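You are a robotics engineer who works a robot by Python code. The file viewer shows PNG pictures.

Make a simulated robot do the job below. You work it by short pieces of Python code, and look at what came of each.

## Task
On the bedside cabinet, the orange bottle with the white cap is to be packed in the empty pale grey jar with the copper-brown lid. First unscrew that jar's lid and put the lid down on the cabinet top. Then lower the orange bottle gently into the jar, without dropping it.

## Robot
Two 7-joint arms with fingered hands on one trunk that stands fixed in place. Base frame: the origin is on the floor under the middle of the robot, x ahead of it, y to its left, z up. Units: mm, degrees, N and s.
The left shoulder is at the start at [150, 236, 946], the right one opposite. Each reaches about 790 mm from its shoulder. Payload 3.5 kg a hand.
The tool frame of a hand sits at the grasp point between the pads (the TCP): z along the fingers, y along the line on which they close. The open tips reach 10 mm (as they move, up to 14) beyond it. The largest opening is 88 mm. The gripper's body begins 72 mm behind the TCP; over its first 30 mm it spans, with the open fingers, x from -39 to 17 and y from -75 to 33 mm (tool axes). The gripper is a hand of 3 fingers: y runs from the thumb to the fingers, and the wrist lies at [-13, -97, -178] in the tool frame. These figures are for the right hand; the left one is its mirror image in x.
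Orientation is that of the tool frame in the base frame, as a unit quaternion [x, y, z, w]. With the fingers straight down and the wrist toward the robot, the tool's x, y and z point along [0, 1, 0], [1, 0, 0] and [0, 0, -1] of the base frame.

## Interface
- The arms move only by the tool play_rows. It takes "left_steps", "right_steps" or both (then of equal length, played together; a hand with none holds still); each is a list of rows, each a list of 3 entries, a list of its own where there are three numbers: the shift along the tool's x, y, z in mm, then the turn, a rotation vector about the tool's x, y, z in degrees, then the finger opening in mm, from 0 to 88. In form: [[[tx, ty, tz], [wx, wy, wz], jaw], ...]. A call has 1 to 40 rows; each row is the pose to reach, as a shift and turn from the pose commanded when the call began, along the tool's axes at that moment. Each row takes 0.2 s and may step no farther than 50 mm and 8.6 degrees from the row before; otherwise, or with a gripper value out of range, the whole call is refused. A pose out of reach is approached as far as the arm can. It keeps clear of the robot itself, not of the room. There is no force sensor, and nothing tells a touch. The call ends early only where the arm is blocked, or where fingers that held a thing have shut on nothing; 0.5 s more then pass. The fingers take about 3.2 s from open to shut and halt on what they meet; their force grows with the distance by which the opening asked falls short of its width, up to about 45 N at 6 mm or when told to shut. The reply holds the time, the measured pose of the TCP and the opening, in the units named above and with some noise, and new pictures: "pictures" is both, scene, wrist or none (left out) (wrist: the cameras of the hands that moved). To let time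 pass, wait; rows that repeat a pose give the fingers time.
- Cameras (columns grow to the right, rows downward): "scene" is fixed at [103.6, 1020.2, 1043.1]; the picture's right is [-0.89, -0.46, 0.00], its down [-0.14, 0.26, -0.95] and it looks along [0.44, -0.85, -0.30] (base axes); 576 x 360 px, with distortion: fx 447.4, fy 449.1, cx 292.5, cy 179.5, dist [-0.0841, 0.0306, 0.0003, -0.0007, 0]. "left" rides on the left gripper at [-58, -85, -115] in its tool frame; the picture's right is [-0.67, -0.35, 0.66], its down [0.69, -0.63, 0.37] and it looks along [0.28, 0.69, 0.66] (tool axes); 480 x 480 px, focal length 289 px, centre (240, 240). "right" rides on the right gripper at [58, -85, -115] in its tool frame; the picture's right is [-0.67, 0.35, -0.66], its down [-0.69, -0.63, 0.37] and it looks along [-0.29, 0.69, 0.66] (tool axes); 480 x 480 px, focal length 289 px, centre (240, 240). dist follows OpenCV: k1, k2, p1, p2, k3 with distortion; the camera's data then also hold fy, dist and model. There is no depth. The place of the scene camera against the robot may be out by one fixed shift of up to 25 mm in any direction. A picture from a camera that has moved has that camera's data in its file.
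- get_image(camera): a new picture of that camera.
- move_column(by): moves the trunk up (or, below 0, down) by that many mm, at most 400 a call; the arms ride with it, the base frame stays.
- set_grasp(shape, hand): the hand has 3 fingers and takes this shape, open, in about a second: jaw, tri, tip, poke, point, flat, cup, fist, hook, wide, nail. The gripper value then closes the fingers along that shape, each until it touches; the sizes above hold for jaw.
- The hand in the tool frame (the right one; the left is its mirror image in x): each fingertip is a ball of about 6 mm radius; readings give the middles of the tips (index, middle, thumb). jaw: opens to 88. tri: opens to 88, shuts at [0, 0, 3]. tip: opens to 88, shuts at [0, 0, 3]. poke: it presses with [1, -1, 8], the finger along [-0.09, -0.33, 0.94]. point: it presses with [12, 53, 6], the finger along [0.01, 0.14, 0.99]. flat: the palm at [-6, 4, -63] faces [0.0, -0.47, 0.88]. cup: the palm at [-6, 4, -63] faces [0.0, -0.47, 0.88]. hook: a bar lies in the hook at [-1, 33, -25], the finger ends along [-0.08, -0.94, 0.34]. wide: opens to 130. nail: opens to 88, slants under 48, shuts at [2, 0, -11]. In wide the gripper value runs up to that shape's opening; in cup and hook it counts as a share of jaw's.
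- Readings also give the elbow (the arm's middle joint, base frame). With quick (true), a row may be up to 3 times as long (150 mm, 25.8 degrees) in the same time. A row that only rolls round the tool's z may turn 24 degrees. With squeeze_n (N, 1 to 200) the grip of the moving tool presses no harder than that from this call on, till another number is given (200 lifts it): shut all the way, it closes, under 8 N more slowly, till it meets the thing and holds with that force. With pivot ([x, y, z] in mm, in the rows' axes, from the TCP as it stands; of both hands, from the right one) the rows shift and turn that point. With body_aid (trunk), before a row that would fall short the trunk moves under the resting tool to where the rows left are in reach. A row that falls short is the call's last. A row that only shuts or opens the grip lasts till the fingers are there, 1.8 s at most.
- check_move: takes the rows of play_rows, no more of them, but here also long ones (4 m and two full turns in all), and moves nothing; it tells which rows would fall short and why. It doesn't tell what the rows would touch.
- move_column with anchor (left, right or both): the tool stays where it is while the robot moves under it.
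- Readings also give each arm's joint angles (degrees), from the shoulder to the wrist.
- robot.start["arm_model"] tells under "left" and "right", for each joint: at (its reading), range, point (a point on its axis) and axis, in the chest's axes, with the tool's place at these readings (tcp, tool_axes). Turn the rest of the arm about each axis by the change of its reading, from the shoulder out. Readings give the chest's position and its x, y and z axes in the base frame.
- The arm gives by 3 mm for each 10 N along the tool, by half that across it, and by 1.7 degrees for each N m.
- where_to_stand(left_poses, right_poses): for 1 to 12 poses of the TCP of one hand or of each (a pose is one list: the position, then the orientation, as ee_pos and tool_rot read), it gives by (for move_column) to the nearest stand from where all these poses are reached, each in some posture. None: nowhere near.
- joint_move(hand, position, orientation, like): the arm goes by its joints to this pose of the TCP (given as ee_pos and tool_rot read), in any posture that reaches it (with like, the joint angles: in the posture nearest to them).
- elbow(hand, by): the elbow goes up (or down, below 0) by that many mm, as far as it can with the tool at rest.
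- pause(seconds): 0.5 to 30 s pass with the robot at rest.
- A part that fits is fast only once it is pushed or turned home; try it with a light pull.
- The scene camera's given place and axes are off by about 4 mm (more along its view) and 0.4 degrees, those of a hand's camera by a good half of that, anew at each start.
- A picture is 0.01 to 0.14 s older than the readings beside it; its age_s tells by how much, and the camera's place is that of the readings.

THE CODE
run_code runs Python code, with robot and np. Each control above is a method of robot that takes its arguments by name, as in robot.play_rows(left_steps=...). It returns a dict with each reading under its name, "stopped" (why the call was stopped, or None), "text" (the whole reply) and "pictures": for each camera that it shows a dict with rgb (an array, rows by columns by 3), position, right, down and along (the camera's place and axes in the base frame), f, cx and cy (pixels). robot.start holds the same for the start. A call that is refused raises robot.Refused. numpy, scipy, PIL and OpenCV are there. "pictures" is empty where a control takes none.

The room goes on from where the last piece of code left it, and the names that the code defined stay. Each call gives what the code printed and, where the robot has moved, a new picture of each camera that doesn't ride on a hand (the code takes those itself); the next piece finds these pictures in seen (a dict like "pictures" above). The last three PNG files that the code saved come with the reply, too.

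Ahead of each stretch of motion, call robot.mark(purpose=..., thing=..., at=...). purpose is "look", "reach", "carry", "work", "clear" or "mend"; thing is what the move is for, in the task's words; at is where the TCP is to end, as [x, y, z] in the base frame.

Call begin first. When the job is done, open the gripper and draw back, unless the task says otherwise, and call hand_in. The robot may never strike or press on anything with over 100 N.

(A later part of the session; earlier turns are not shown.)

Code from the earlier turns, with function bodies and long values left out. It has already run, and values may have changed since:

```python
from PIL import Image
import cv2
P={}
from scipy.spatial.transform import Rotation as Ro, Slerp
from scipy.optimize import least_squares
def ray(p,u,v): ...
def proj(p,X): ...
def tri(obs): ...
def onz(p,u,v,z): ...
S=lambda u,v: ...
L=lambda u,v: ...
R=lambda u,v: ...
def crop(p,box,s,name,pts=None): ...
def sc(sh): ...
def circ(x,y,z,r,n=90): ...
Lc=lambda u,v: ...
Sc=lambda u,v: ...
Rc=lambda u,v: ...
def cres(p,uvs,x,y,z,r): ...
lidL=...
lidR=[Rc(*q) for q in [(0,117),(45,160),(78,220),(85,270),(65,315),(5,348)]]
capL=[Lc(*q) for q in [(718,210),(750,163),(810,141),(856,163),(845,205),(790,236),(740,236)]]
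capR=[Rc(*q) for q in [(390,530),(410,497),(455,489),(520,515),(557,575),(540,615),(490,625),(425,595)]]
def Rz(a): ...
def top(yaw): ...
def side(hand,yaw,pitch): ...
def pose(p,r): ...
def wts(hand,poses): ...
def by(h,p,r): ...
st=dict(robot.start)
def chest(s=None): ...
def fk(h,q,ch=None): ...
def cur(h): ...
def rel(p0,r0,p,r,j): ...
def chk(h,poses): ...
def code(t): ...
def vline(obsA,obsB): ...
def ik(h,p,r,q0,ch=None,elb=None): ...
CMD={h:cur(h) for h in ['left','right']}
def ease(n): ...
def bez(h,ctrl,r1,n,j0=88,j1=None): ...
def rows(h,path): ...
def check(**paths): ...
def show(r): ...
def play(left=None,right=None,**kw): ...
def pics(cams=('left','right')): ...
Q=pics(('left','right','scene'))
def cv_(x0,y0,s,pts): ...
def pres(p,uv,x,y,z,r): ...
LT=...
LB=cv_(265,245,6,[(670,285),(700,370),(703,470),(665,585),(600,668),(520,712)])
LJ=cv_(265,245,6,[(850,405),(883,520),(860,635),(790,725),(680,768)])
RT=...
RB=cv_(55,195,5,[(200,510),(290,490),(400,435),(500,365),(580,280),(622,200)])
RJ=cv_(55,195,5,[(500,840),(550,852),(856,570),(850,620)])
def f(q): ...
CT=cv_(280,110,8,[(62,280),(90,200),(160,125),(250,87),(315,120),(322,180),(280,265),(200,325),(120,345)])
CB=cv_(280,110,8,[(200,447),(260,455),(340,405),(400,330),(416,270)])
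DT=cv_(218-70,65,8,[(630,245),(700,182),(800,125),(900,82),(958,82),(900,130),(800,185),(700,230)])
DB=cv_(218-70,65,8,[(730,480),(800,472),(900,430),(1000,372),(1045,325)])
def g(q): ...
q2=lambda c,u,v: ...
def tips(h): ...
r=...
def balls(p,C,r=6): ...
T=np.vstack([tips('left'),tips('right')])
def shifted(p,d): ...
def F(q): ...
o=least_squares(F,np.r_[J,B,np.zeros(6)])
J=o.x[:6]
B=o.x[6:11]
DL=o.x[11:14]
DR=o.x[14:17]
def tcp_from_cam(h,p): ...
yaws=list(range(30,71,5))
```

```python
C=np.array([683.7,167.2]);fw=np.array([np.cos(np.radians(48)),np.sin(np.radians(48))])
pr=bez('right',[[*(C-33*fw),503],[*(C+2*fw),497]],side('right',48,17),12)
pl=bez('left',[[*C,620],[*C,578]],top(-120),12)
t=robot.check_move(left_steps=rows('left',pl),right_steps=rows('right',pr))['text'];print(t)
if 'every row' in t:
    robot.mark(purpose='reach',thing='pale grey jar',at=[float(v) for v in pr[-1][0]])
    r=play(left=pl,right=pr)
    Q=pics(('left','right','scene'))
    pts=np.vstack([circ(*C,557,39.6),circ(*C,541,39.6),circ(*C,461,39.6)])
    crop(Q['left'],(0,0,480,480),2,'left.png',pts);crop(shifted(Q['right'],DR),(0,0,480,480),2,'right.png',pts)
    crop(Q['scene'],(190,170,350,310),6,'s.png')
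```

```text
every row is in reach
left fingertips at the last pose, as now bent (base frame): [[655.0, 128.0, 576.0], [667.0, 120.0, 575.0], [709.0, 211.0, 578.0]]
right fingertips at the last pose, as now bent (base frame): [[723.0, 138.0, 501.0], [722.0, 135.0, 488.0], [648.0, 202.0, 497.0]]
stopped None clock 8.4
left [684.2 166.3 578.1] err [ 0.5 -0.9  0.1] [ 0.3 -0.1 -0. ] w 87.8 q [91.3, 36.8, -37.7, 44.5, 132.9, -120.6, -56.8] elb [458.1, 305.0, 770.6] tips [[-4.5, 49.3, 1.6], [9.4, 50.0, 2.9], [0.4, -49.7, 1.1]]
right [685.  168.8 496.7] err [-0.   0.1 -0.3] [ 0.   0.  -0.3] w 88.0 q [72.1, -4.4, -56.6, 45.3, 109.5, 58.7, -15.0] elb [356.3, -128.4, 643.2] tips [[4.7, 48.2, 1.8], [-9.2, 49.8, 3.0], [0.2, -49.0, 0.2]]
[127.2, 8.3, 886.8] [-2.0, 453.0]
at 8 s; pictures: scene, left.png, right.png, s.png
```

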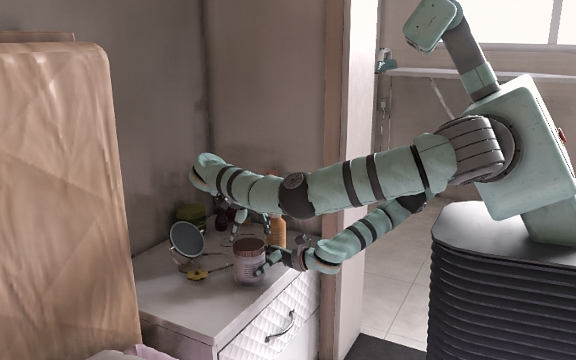

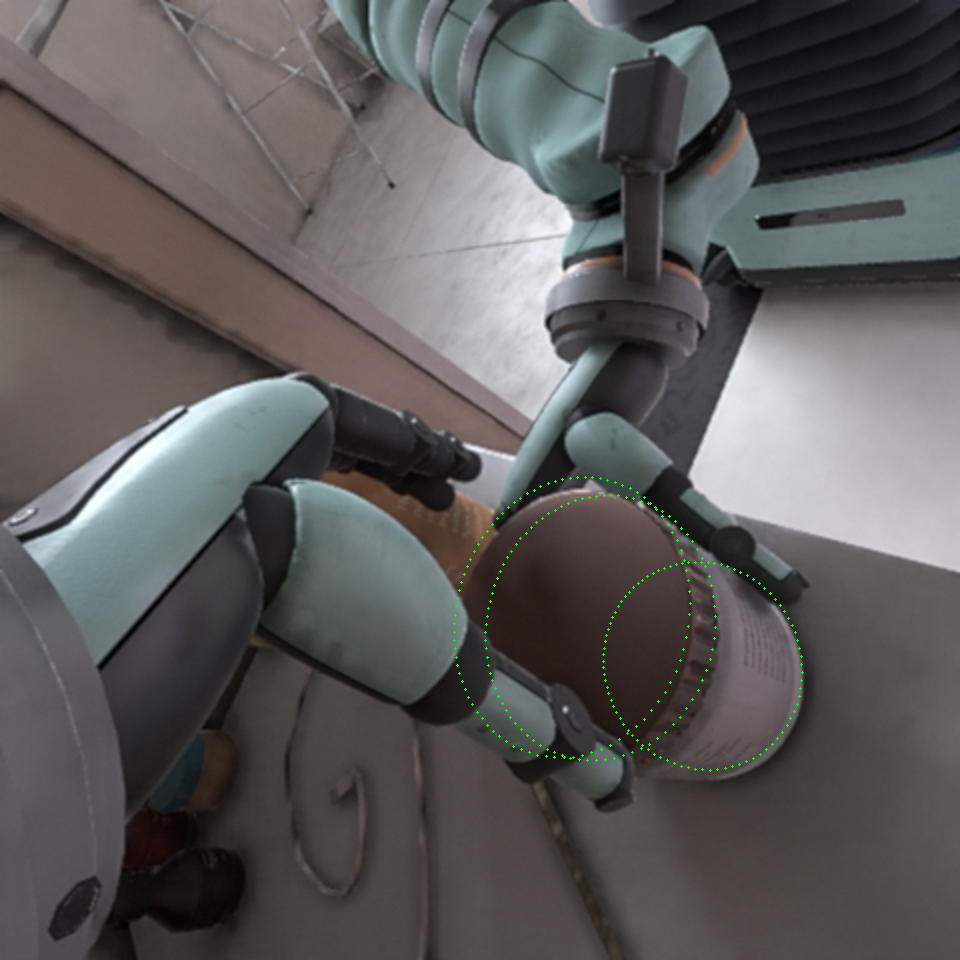

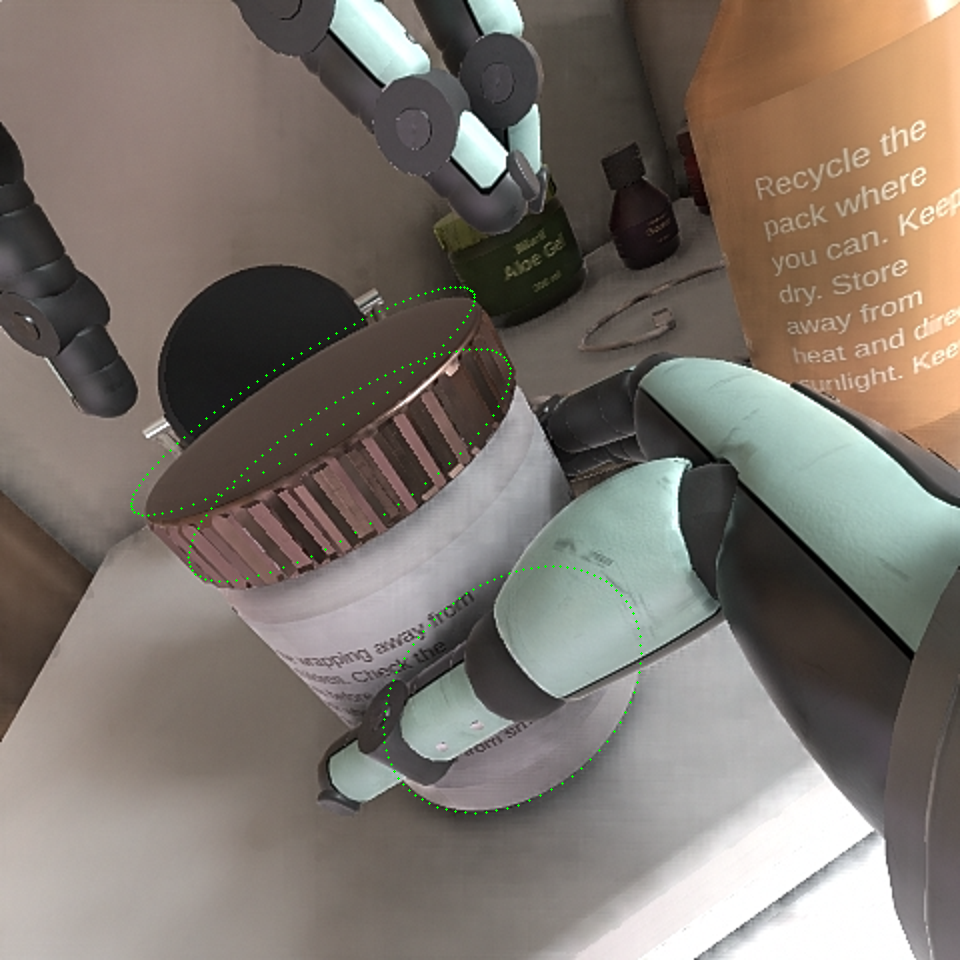

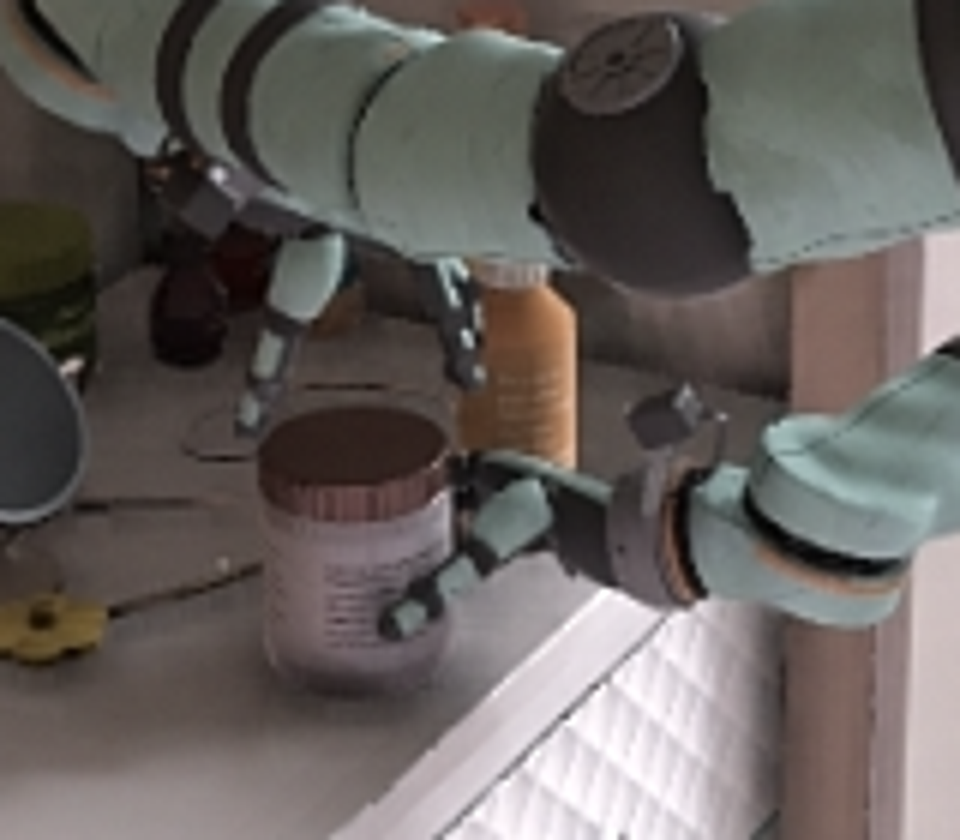

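```python
Q2=Q
robot.mark(purpose='work',thing='pale grey jar',at=[float(v) for v in CMD['right'][0]])
r=play(right=[(*CMD['right'],68)],squeeze_n=40)
Q=pics(('left','right','scene'))
crop(Q['left'],(215,225,415,405),5,'l.png')
crop(Q['right'],(30,70,290,310),4,'r.png')
a=[Image.fromarray(x['scene']['rgb']).crop((222,215,282,295)).resize((540,720),Image.BICUBIC) for x in (P,Q)]
Image.fromarray(np.hstack(a)).save('s.png')
for h in CMD: print(h,CMD[h][0],cur(h)[0],tcp_from_cam(h,Q[h]))
```

```text
stopped None clock 9.5
left [684.4 166.5 578. ] err [ 0.7 -0.7  0. ] [ 0.3 -0.1  0.1] w 87.8 q [91.3, 36.8, -37.7, 44.5, 132.9, -120.5, -56.8] elb [458.1, 305.0, 770.6] tips [[-4.5, 49.3, 1.6], [9.4, 50.0, 2.9], [0.4, -49.7, 1.1]]
right [684.8 169.  497. ] err [-0.2  0.3  0. ] [ 0.  -0.1  0. ] w 75.6 q [72.1, -4.5, -56.6, 45.1, 109.4, 58.7, -14.9] elb [356.3, -128.4, 643.2] tips [[5.1, 41.6, 4.4], [-7.7, 43.2, 3.3], [0.1, -41.8, 2.7]]
[127.3, 8.3, 886.7] [-2.0, 453.0]
left [683.7 167.2 578. ] [684.4 166.5 578. ] [684.4 166.8 579.3]
right [685.  168.7 497. ] [684.8 169.  497. ] [684.8 169.4 495.7]
at 10 s; pictures: scene, l.png, r.png, s.png
```

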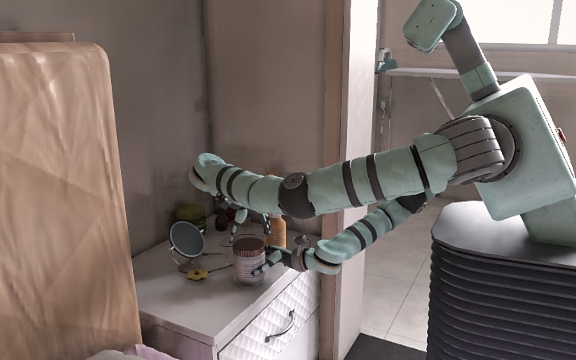

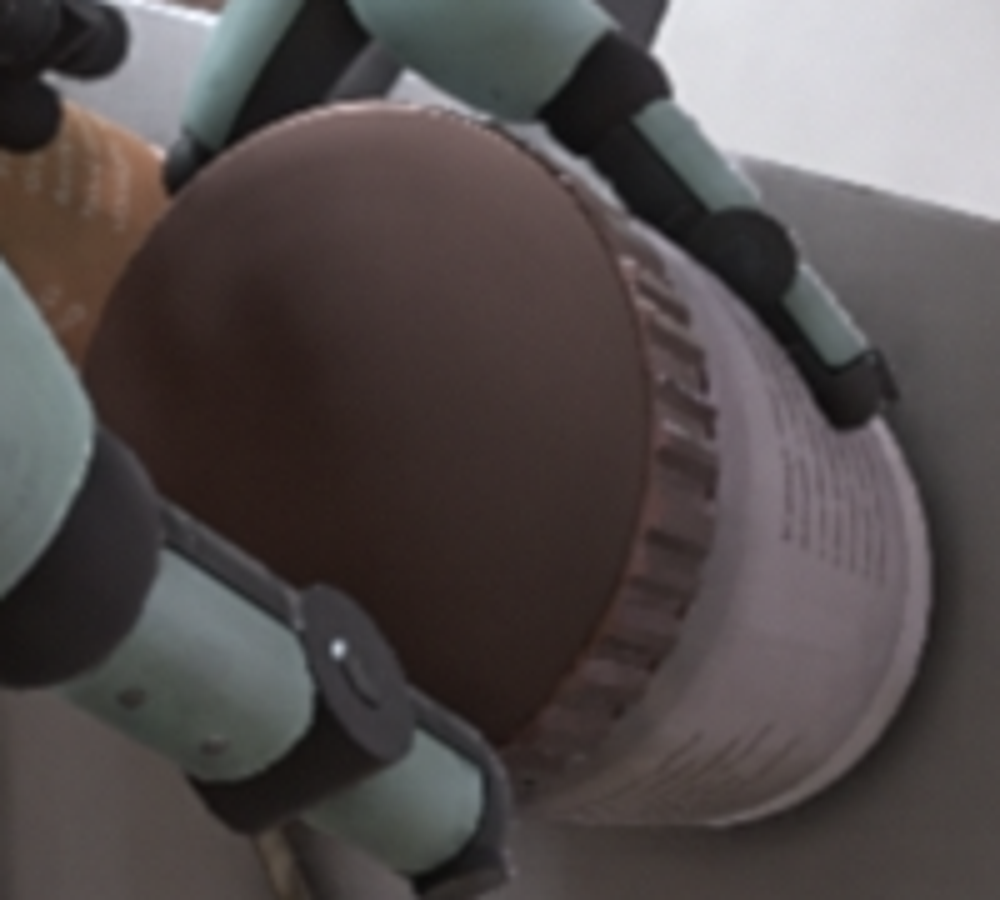

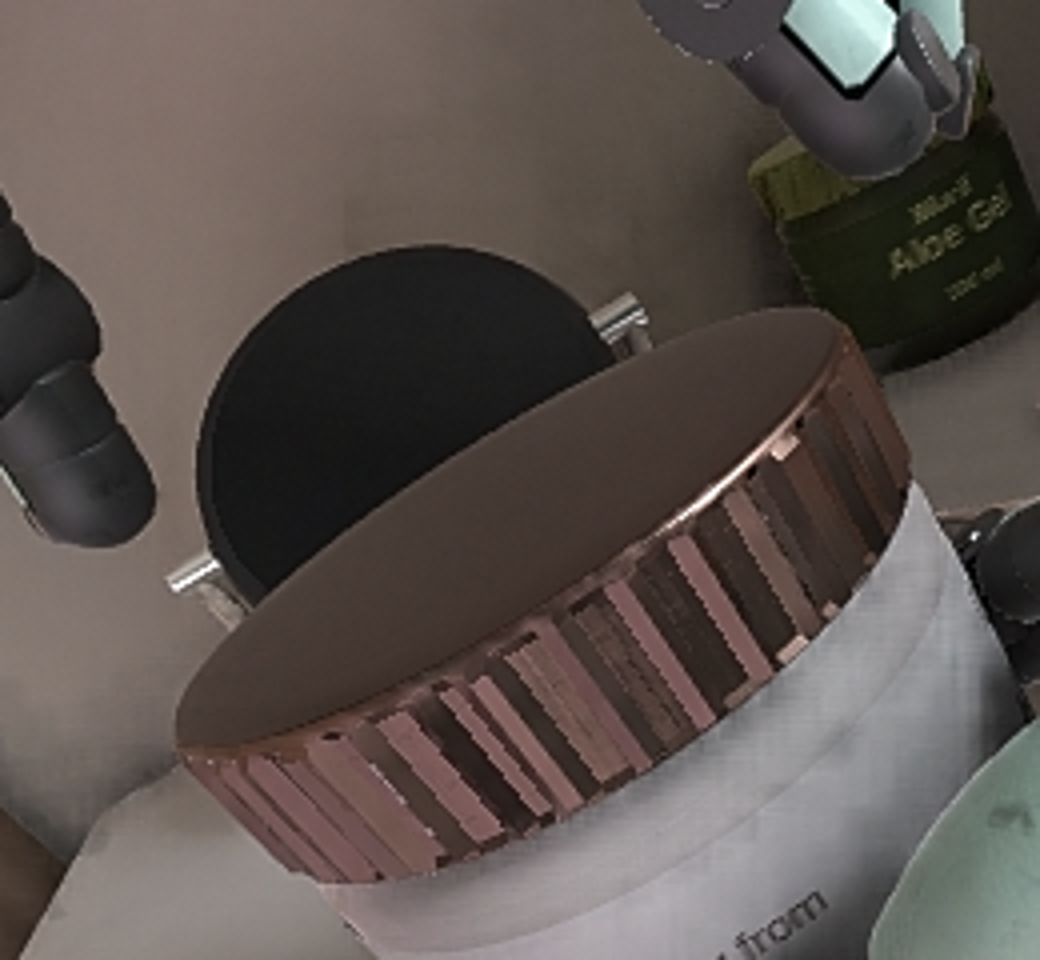

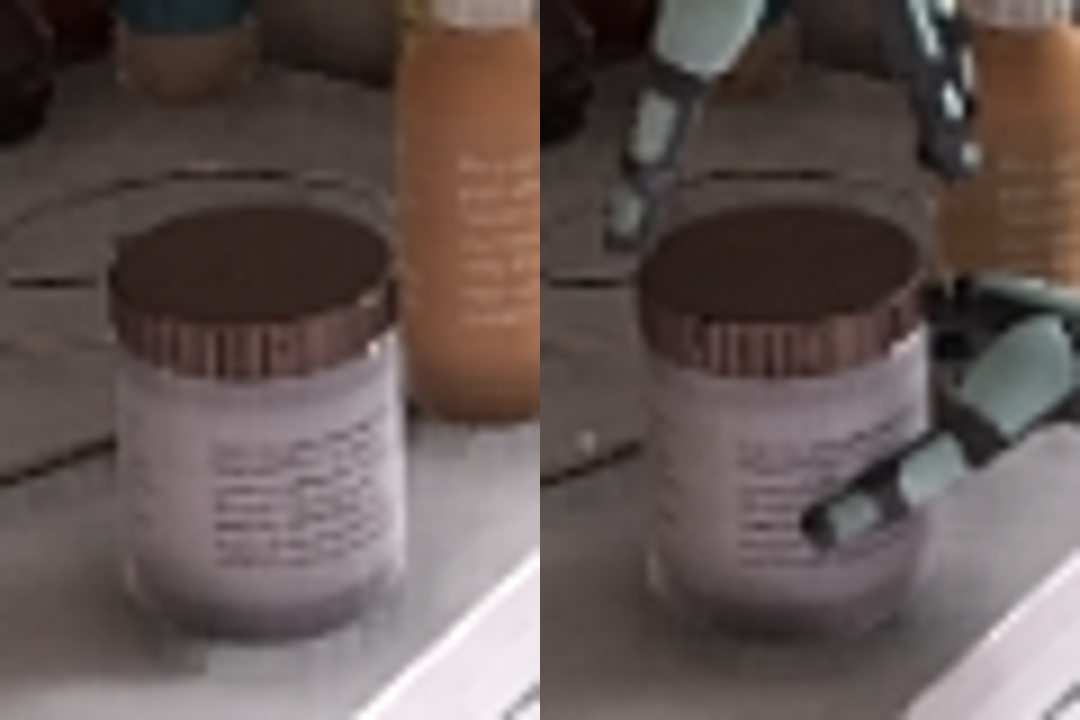

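```python
LT2=cv_(215,225,5,[(85,365),(120,275),(190,180),(280,120),(380,100),(480,125),(580,205),(640,320),(657,440),(635,570),(585,675),(530,738)])
LB2=cv_(215,225,5,[(695,320),(716,420),(713,530),(675,650),(615,735)])
LJ2=cv_(215,225,5,[(910,480),(932,570),(915,680),(850,770),(760,820)])
RT2=cv_(30,70,4,[(176,725),(210,660),(280,585),(400,492),(520,415),(650,350),(790,307),(843,328),(805,410),(700,505),(560,605),(420,690),(300,745),(210,762)])
RB2=cv_(30,70,4,[(340,884),(450,865),(570,818),(700,735),(820,635),(885,555),(912,485)])
def F(q,DLx,DRx):
    x,y,z,r,zb,zt=q[:6]
    QL,QR=shifted(Q['left'],DLx),shifted(Q['right'],DRx)
    return np.r_[pres(QL,LT2,x,y,z,r),pres(QL,LB2,x,y,zb,r),pres(QR,RT2,x,y,z,r),pres(QR,RB2,x,y,zb,r),pres(QL,LJ2,x,y,zt,r)]
for a,b in [(np.zeros(3),np.zeros(3)),(DL,DR),(np.zeros(3),[1.5,2.5,0])]:
    o=least_squares(F,J,args=(a,b));print(o.x,np.std(o.fun))
for c,A,Bm in [('left',LT2,LB2),('right',RT2,RB2)]:
    o=least_squares(lambda q:np.r_[pres(Q[c],A,q[0],q[1],q[2],39.2),pres(Q[c],Bm,q[0],q[1],q[3],39.2)],[684,167,556,540]);print(c,o.x,np.std(o.fun))
T=tips('left');print(T)
print((proj(Q['right'],T)+.5-[30,70])*4,'seen ~ index (865,110), thumb (100,490)')
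print((proj(Q['left'],np.vstack([T,tips('right')]))+.5-[215,225])*5,'seen r thumb (840,390)')
```

```text
[687.9 169.8 557.4  40.  541.  465.7] 1.1293010780832722
[686.7 168.2 553.   40.6 537.  457.2] 0.865718098176925
[687.2 169.1 554.8  40.  538.1 463. ] 1.4954376289328648
left [687.8 170.6 557.5 541.8] 0.5530672451319445
right [682.6 169.3 558.7 543.3] 0.8262956559515712
[[655.9 126.  576.1]
 [667.6 118.5 574.8]
 [709.5 209.4 577.2]]
[[867.2 107. ]
 [904.2  88.7]
 [107.3 496.9]] seen ~ index (865,110), thumb (100,490)
[[ 76.7  36.2]
 [ 12.5 109.3]
 [424.  807.5]
 [322.5 638.2]
 [348.2 619.8]
 [844.9 375.4]] seen r thumb (840,390)
at 10 s; pictures: none, as the robot has not moved
```

```python
C=np.array([687.0,169.7])
robot.mark(purpose='reach',thing='copper-brown lid',at=[*map(float,C),552.0])
pl=[(np.array([*C,z]),top(-120),88) for z in (571,562,555,552)]+[(np.array([*C,552]),top(-120),68)]
r=play(left=pl,squeeze_n=40)
Q3=Q=pics(('left','right','scene'))
crop(Q['left'],(180,180,440,440),4,'l.png')
crop(Q['right'],(0,50,330,420),3,'r.png')
check(left=[(np.array([*C,552]),top(y),68) for y in range(-110,141,10)])
```

```text
stopped None clock 11.8
left [686.  171.3 553.1] err [-1.   1.6  1.1] [ 0.3 -0.1 -0. ] w 74.7 q [91.1, 34.4, -37.2, 38.2, 129.6, -118.8, -62.8] elb [461.4, 295.7, 767.0] tips [[-6.9, 42.3, 5.0], [9.9, 42.7, 3.3], [-0.2, -41.3, 3.4]]
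right [685.  168.8 497.2] err [-0.   0.1  0.2] [ 0.  -0.1  0. ] w 75.4 q [72.1, -4.5, -56.6, 45.1, 109.5, 58.6, -14.9] elb [356.3, -128.4, 643.2] tips [[5.0, 43.1, 4.3], [-7.7, 43.2, 3.3], [0.1, -41.8, 2.7]]
[127.2, 8.3, 886.8] [-2.0, 453.0]
left hand would fall short: row 19, 20, 21, 22, 26 (row 19: the arm is stretched; short by 1.0 mm and 159.0 degrees; no clear posture reaches the last pose from here; it does with the tool turned by [-19.0, -23.0, 0.0] degrees about the base axes; with body_aid the robot looks for a place from which the rows are in reach)
left fingertips at the last pose, as now bent (base frame): [[659.0, 203.0, 549.0], [648.0, 191.0, 549.0], [718.0, 144.0, 549.0]]
at 12 s; pictures: scene, l.png, r.png
```

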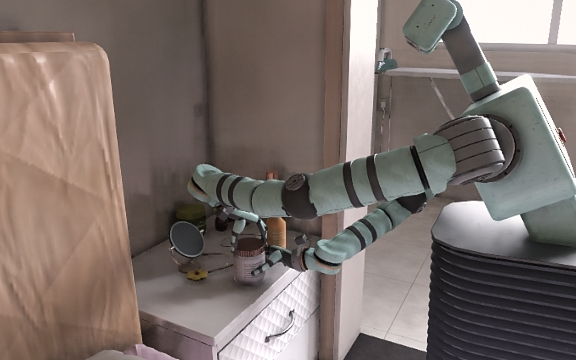

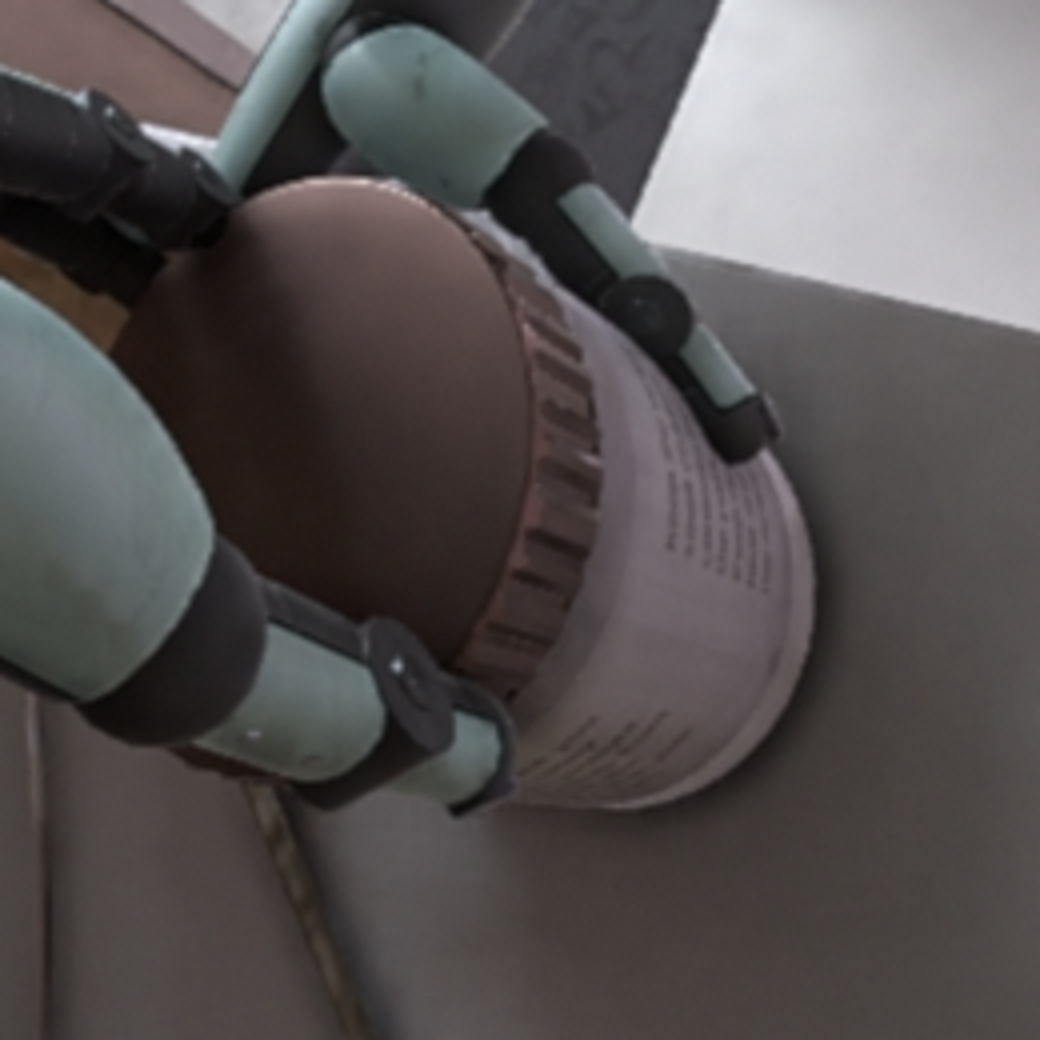

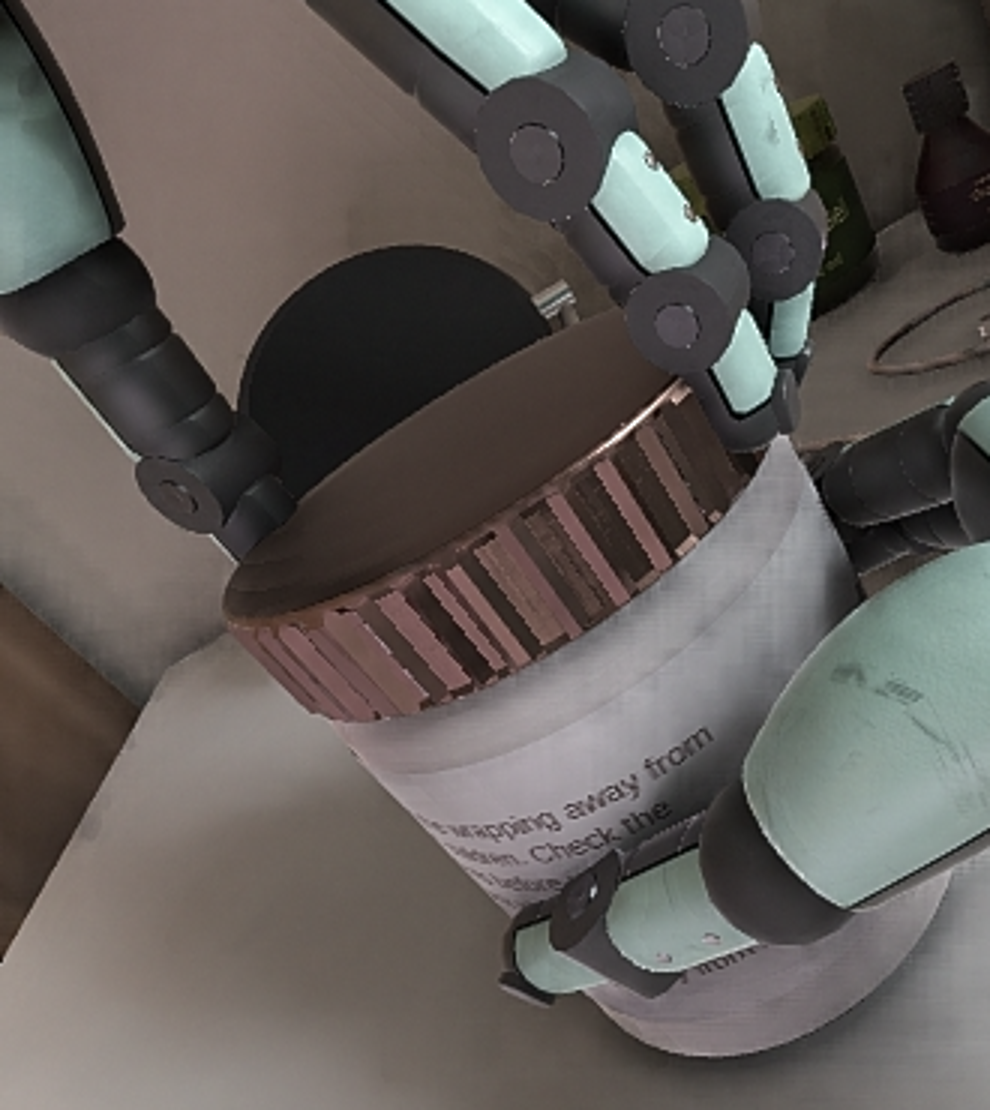

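```python
def twist_rows(angles,dz,j):
    return [[[0.,0.,-float(dz*a/angles[-1])],[0.,0.,-float(a)],float(j)] for a in angles]
print(robot.check_move(left_steps=twist_rows(list(range(10,261,10)),2,68))['text'])
def twist(angles,dz,j):
    r=robot.play_rows(left_steps=twist_rows(angles,dz,j))
    CMD['left']=(CMD['left'][0]+[0,0,dz],Rz(angles[-1])*CMD['left'][1]);show(r)
    if r['stopped'] or 'short' in r['text']: print(r['text'])
    return r
robot.mark(purpose='work',thing='copper-brown lid',at=[*map(float,C),554.0])
r=twist([4,11,20,30,41,52,60],0.8,68)
Q=pics(('left','right','scene'))
crop(Q['left'],(0,0,480,480),2,'l.png')
crop(Q['right'],(0,50,330,420),3,'r.png')
```

```text
left hand would fall short: row 25, 26 (row 25: the arm would meet the robot's body; short by 1.0 mm and 9.0 degrees; no clear posture reaches the last pose from here; it does with the tool turned by [-19.0, -23.0, 0.0] degrees about the base axes; with body_aid the robot looks for a place from which the rows are in reach)
left fingertips at the last pose, as now bent (base frame): [[659.0, 203.0, 551.0], [648.0, 190.0, 551.0], [718.0, 144.0, 551.0]]
stopped None clock 13.7
left [686.6 170.3 552.9] err [-0.4  0.6  0.1] [-0.1 -0.1  0.3] w 72.8 q [71.9, 49.8, -34.9, 81.2, 96.1, -72.5, -8.8] elb [397.9, 394.8, 725.9] tips [[-2.4, 42.5, 2.8], [12.3, 40.9, 3.3], [-11.4, -40.9, 3.2]]
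right [684.3 168.8 497.2] err [-0.7  0.1  0.2] [ 0.2  0.  -0.1] w 75.1 q [72.0, -4.4, -56.5, 45.4, 109.6, 58.6, -15.0] elb [356.0, -126.9, 644.6] tips [[5.9, 43.1, 4.5], [-8.9, 43.8, 4.4], [0.1, -41.8, 2.7]]
[127.0, 8.4, 886.8] [-2.0, 453.0]
at 14 s; pictures: scene, l.png, r.png
```

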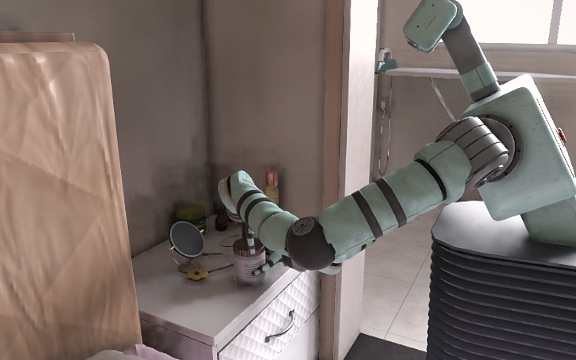

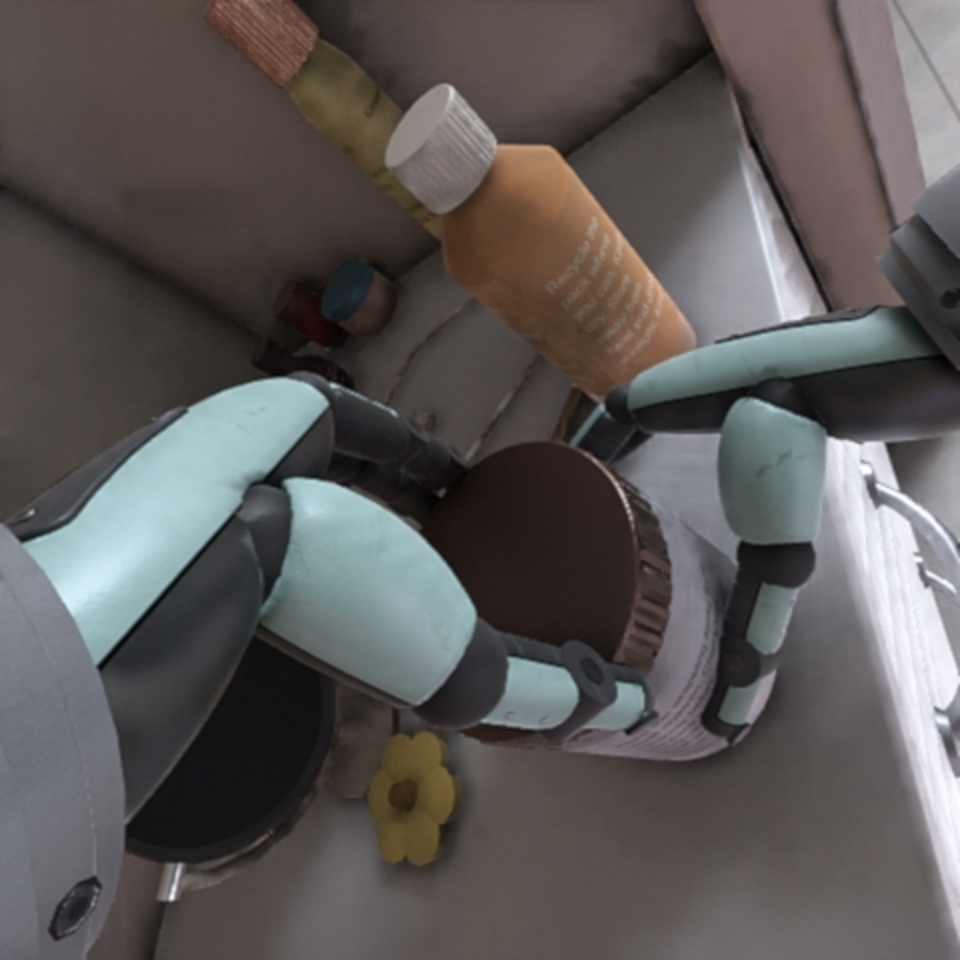

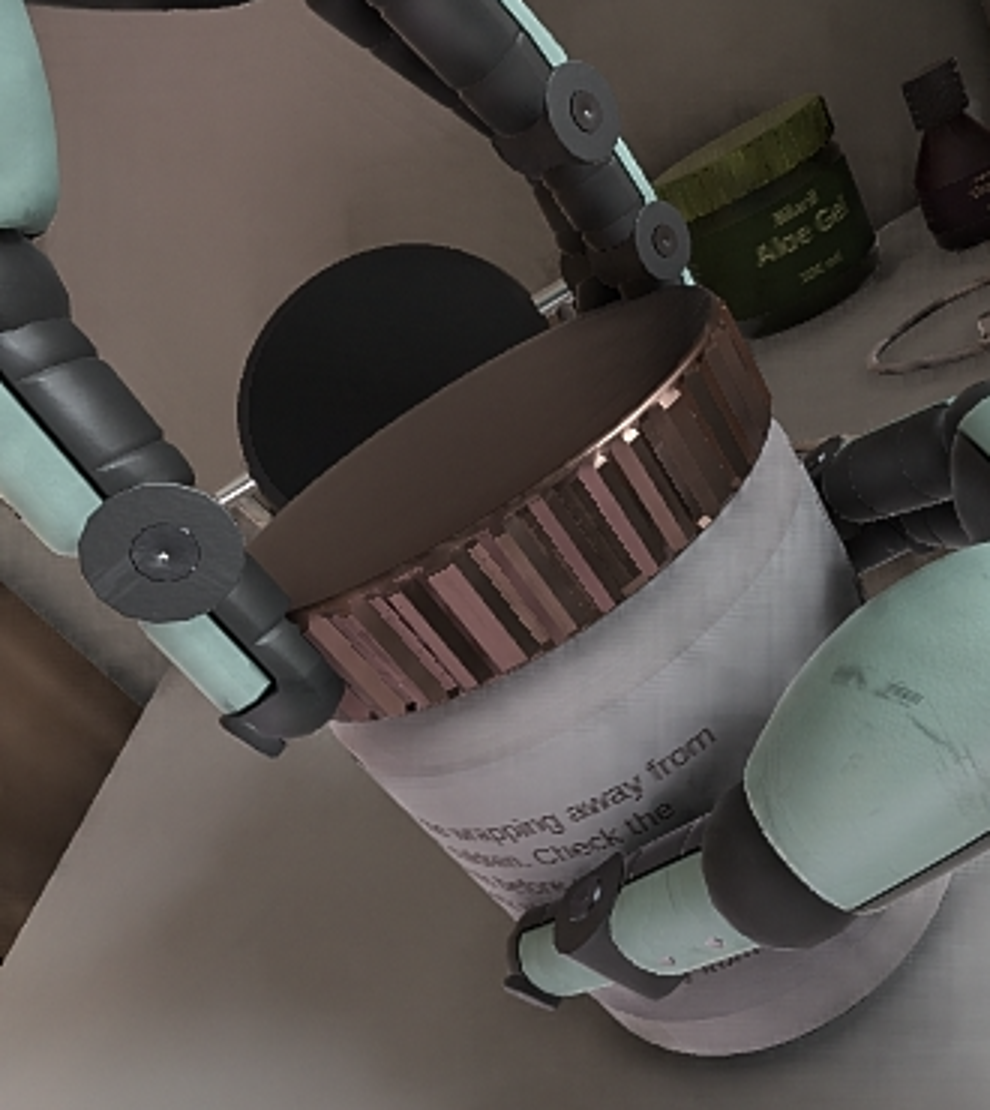

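```python
Q4=Q
r=twist([7,19,33,47,61,75,89,103,117,131,144,154,160],1.7,68)
Q=pics(('left','right','scene'))
crop(Q['left'],(0,0,480,480),2,'l.png')
crop(Q['right'],(0,50,330,420),3,'r.png')
```

```text
stopped None clock 16.8
left [686.4 168.4 556.2] err [-0.6 -1.3  1.7] [0.3 0.3 0.1] w 74.0 q [83.8, -2.7, 11.5, 53.7, 22.2, -156.1, 169.6] elb [413.9, 142.1, 699.3] tips [[-6.2, 43.1, 3.1], [9.0, 42.9, 3.6], [-3.0, -41.1, 3.0]]
right [683.6 169.2 498.6] err [-1.4  0.5  1.6] [-0.  -0.3  0.2] w 75.0 q [72.1, -4.6, -56.8, 44.8, 109.2, 58.6, -14.7] elb [352.2, -126.2, 644.9] tips [[4.7, 42.0, 3.7], [-8.9, 43.8, 4.4], [0.1, -41.8, 2.7]]
[126.8, 7.5, 887.6] [-2.0, 453.0]
at 17 s; pictures: scene, l.png, r.png
```

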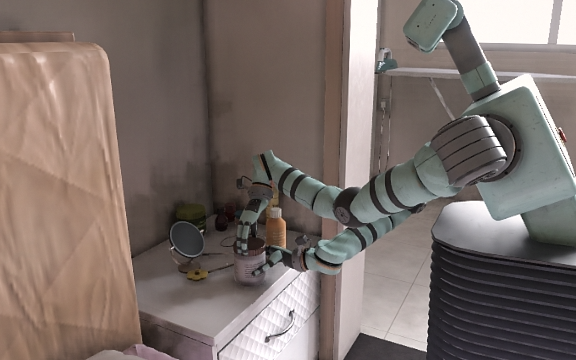

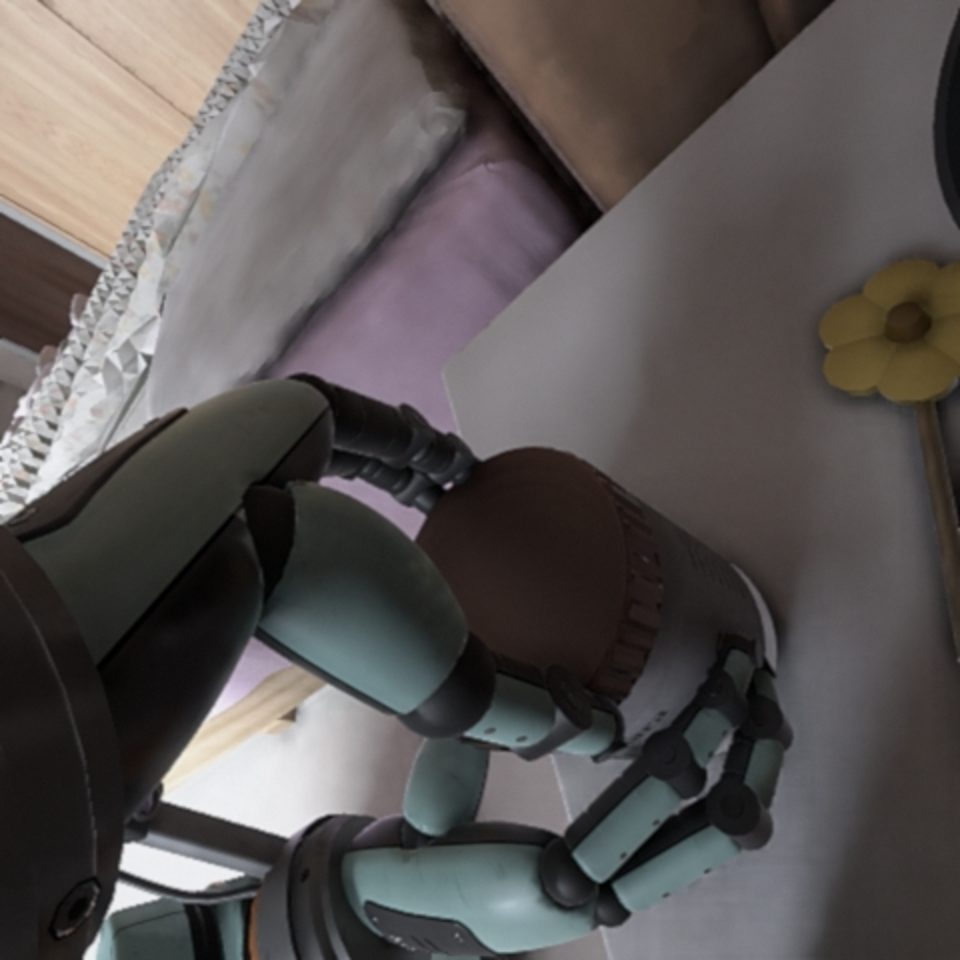

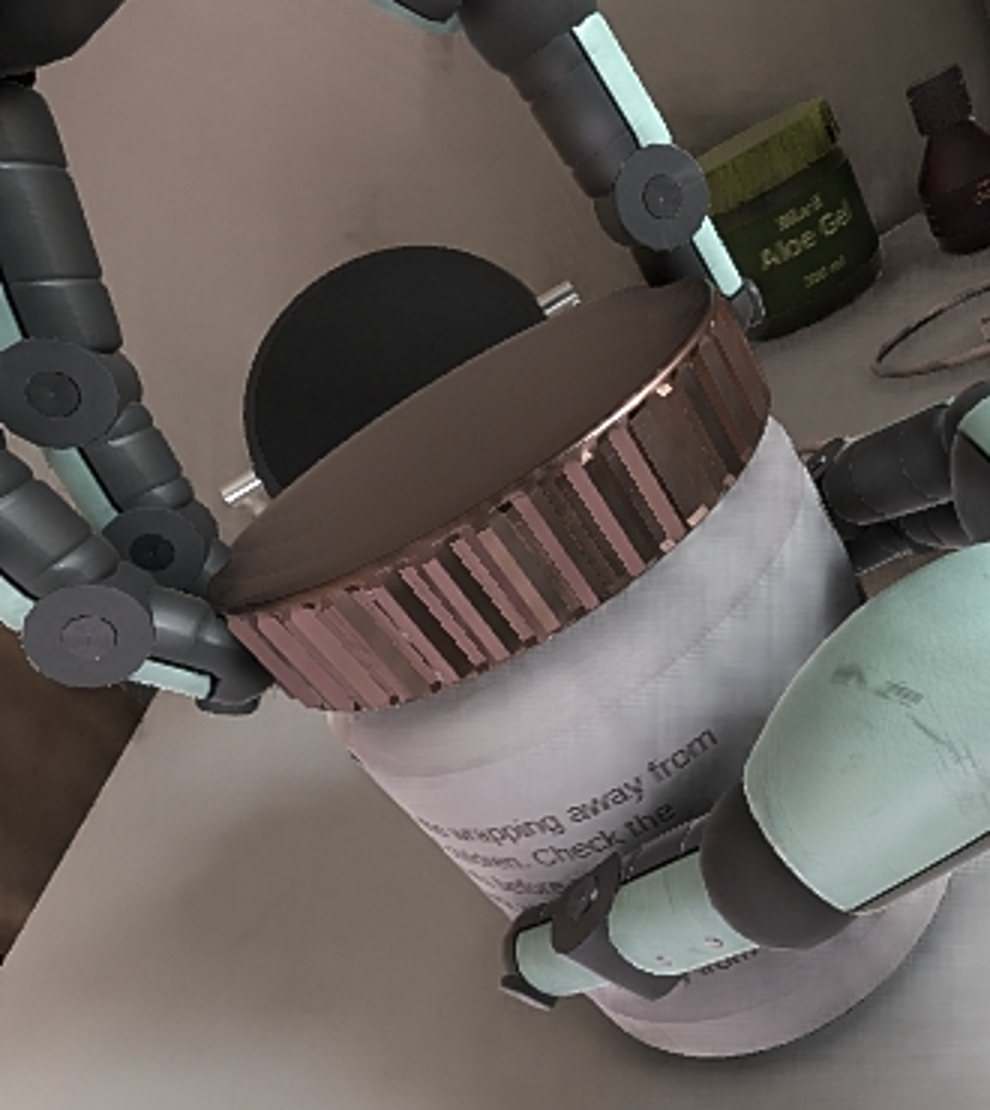

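```python
Q5=Q
robot.mark(purpose='work',thing='copper-brown lid',at=[*map(float,C),554.5])
ang=[0,3,10,24,42,61,80,99,118,137,156,175,192,205,212,215,215]
up =[0,6,13,13,13,13,13,13,13,13,13,13,13,13,6,0,0]
steps=[[[0.,0.,-float(u)],[0.,0.,float(a)],88.] for a,u in zip(ang,up)]
t=robot.check_move(left_steps=steps)['text'];print(t)
if 'every row' in t:
    r=robot.play_rows(left_steps=steps[:-1]);CMD['left']=(CMD['left'][0],top(-115));show(r)
    if not r['stopped']:
        r=play(left=[(*CMD['left'],68)])
    Q=pics(('left','right'))
    crop(Q['left'],(180,180,440,440),3,'l.png')
    crop(Q['right'],(0,50,330,420),3,'r.png')
```

```text
every row is in reach
left fingertips at the last pose, as now bent (base frame): [[663.0, 134.0, 552.0], [677.0, 128.0, 551.0], [701.0, 209.0, 552.0]]
stopped None clock 21.5
left [686.1 169.8 553.5] err [-0.9  0.1 -1. ] [0.  0.2 0. ] w 81.8 q [87.4, 33.4, -27.8, 42.7, 123.2, -119.7, -56.3] elb [453.9, 300.6, 748.6] tips [[-4.7, 49.3, 2.8], [9.4, 49.9, 4.0], [0.1, -50.5, 0.8]]
right [684.3 168.6 497.2] err [-0.7 -0.1  0.2] [ 0.1 -0.  -0.1] w 75.0 q [72.1, -4.5, -56.6, 45.1, 109.4, 58.7, -15.0] elb [353.1, -128.2, 645.6] tips [[4.0, 43.0, 3.2], [-8.9, 43.8, 4.4], [0.1, -41.8, 2.7]]
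[127.5, 8.8, 888.7] [-2.0, 453.0]
stopped None clock 22.8
left [686.2 170.1 553.8] err [-0.8  0.4 -0.7] [0.1 0.1 0.2] w 71.1 q [87.3, 33.5, -27.8, 43.0, 123.0, -119.6, -56.2] elb [457.2, 302.2, 753.2] tips [[-6.0, 43.0, 3.7], [9.8, 43.2, 2.8], [-1.2, -41.4, 0.7]]
right [684.5 168.1 497.1] err [-0.5 -0.6  0.1] [ 0.1  0.2 -0.2] w 75.3 q [72.0, -4.4, -56.5, 45.4, 109.5, 58.6, -15.0] elb [353.9, -130.4, 645.5] tips [[5.1, 42.7, 4.1], [-8.9, 43.8, 4.4], [0.1, -41.8, 2.7]]
[127.5, 8.8, 888.7] [-2.0, 453.0]
at 23 s; pictures: scene, l.png, r.png
```

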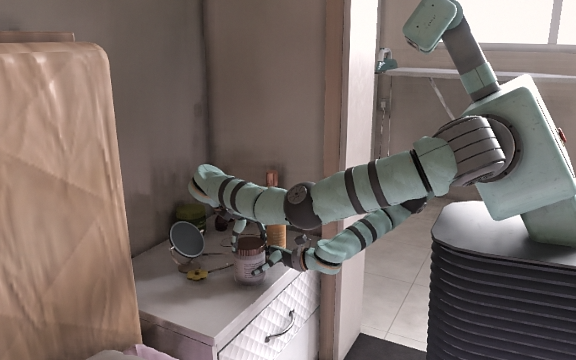

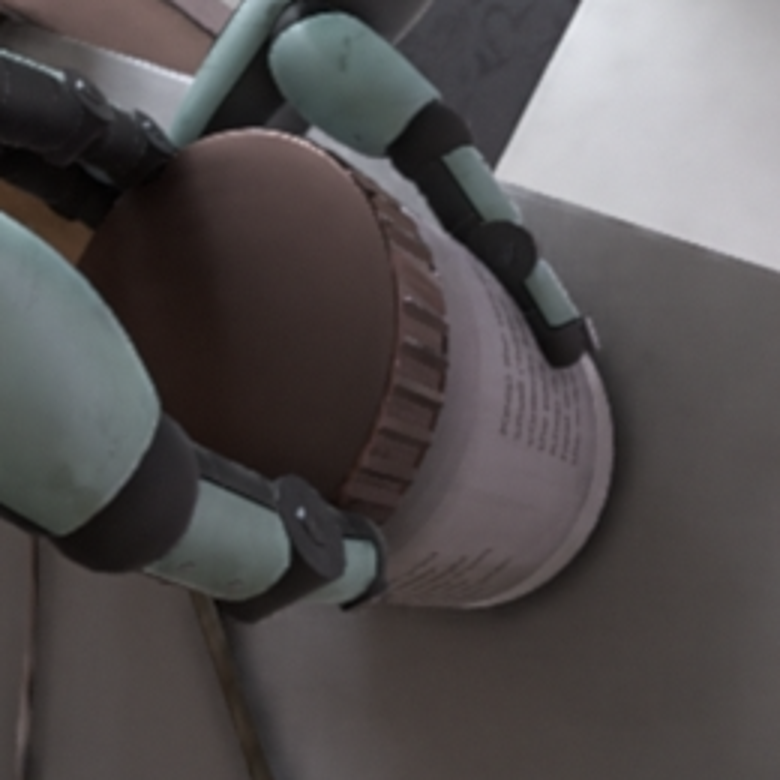

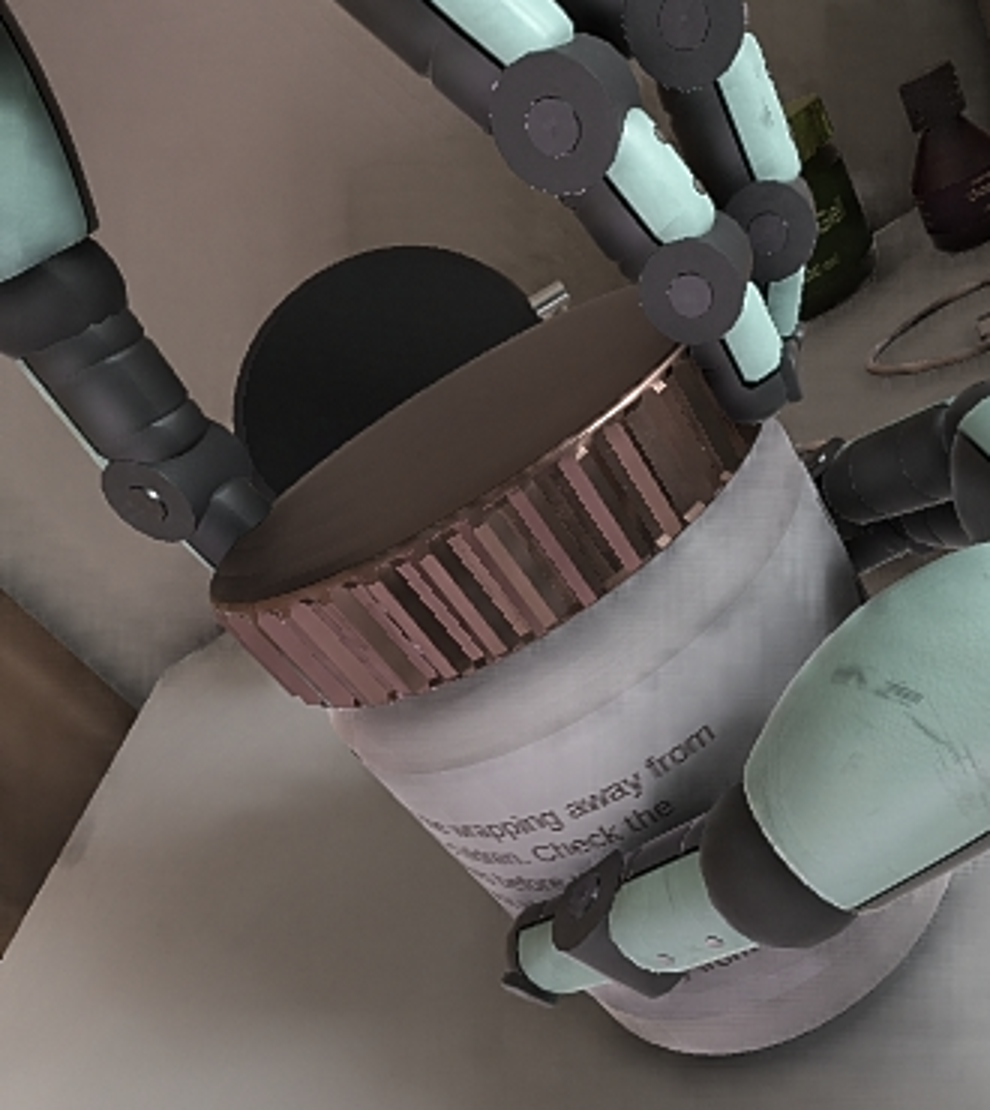

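```python
Q6=Q
ang=[6,17,30,44,58,72,86,100,114,128,140,150,155]
up=[a/120 for a in ang];up[-3]+=1;up[-2]+=2.5;up[-1]+=4
robot.mark(purpose='work',thing='copper-brown lid',at=[*map(float,C),560.0])
r=robot.play_rows(left_steps=[[[0.,0.,-float(u)],[0.,0.,-float(a)],68.] for a,u in zip(ang,up)])
CMD['left']=(CMD['left'][0]+[0,0,up[-1]],top(40));show(r)
Q=pics(('left','right'))
crop(Q['left'],(0,0,480,480),2,'l.png')
crop(Q['right'],(0,50,330,420),3,'r.png')
```

```text
stopped None clock 25.9
left [686.5 170.6 560.2] err [-0.5  0.9  0.4] [ 0.2 -0.2  0.5] w 70.1 q [66.2, 18.5, -18.0, 89.5, 37.0, -129.5, 111.5] elb [379.5, 262.5, 638.7] tips [[-4.8, 43.0, 2.9], [8.9, 43.0, 3.9], [0.1, -40.9, 1.7]]
right [684.5 168.9 498.6] err [-0.5  0.2  1.6] [-0.1 -0.1  0. ] w 76.0 q [72.2, -4.7, -56.6, 44.9, 109.4, 58.6, -15.1] elb [355.6, -128.0, 645.0] tips [[5.5, 43.3, 3.8], [-8.9, 43.8, 4.4], [0.1, -41.8, 2.7]]
[127.2, 8.4, 888.6] [-2.0, 453.0]
at 26 s; pictures: scene, l.png, r.png
```

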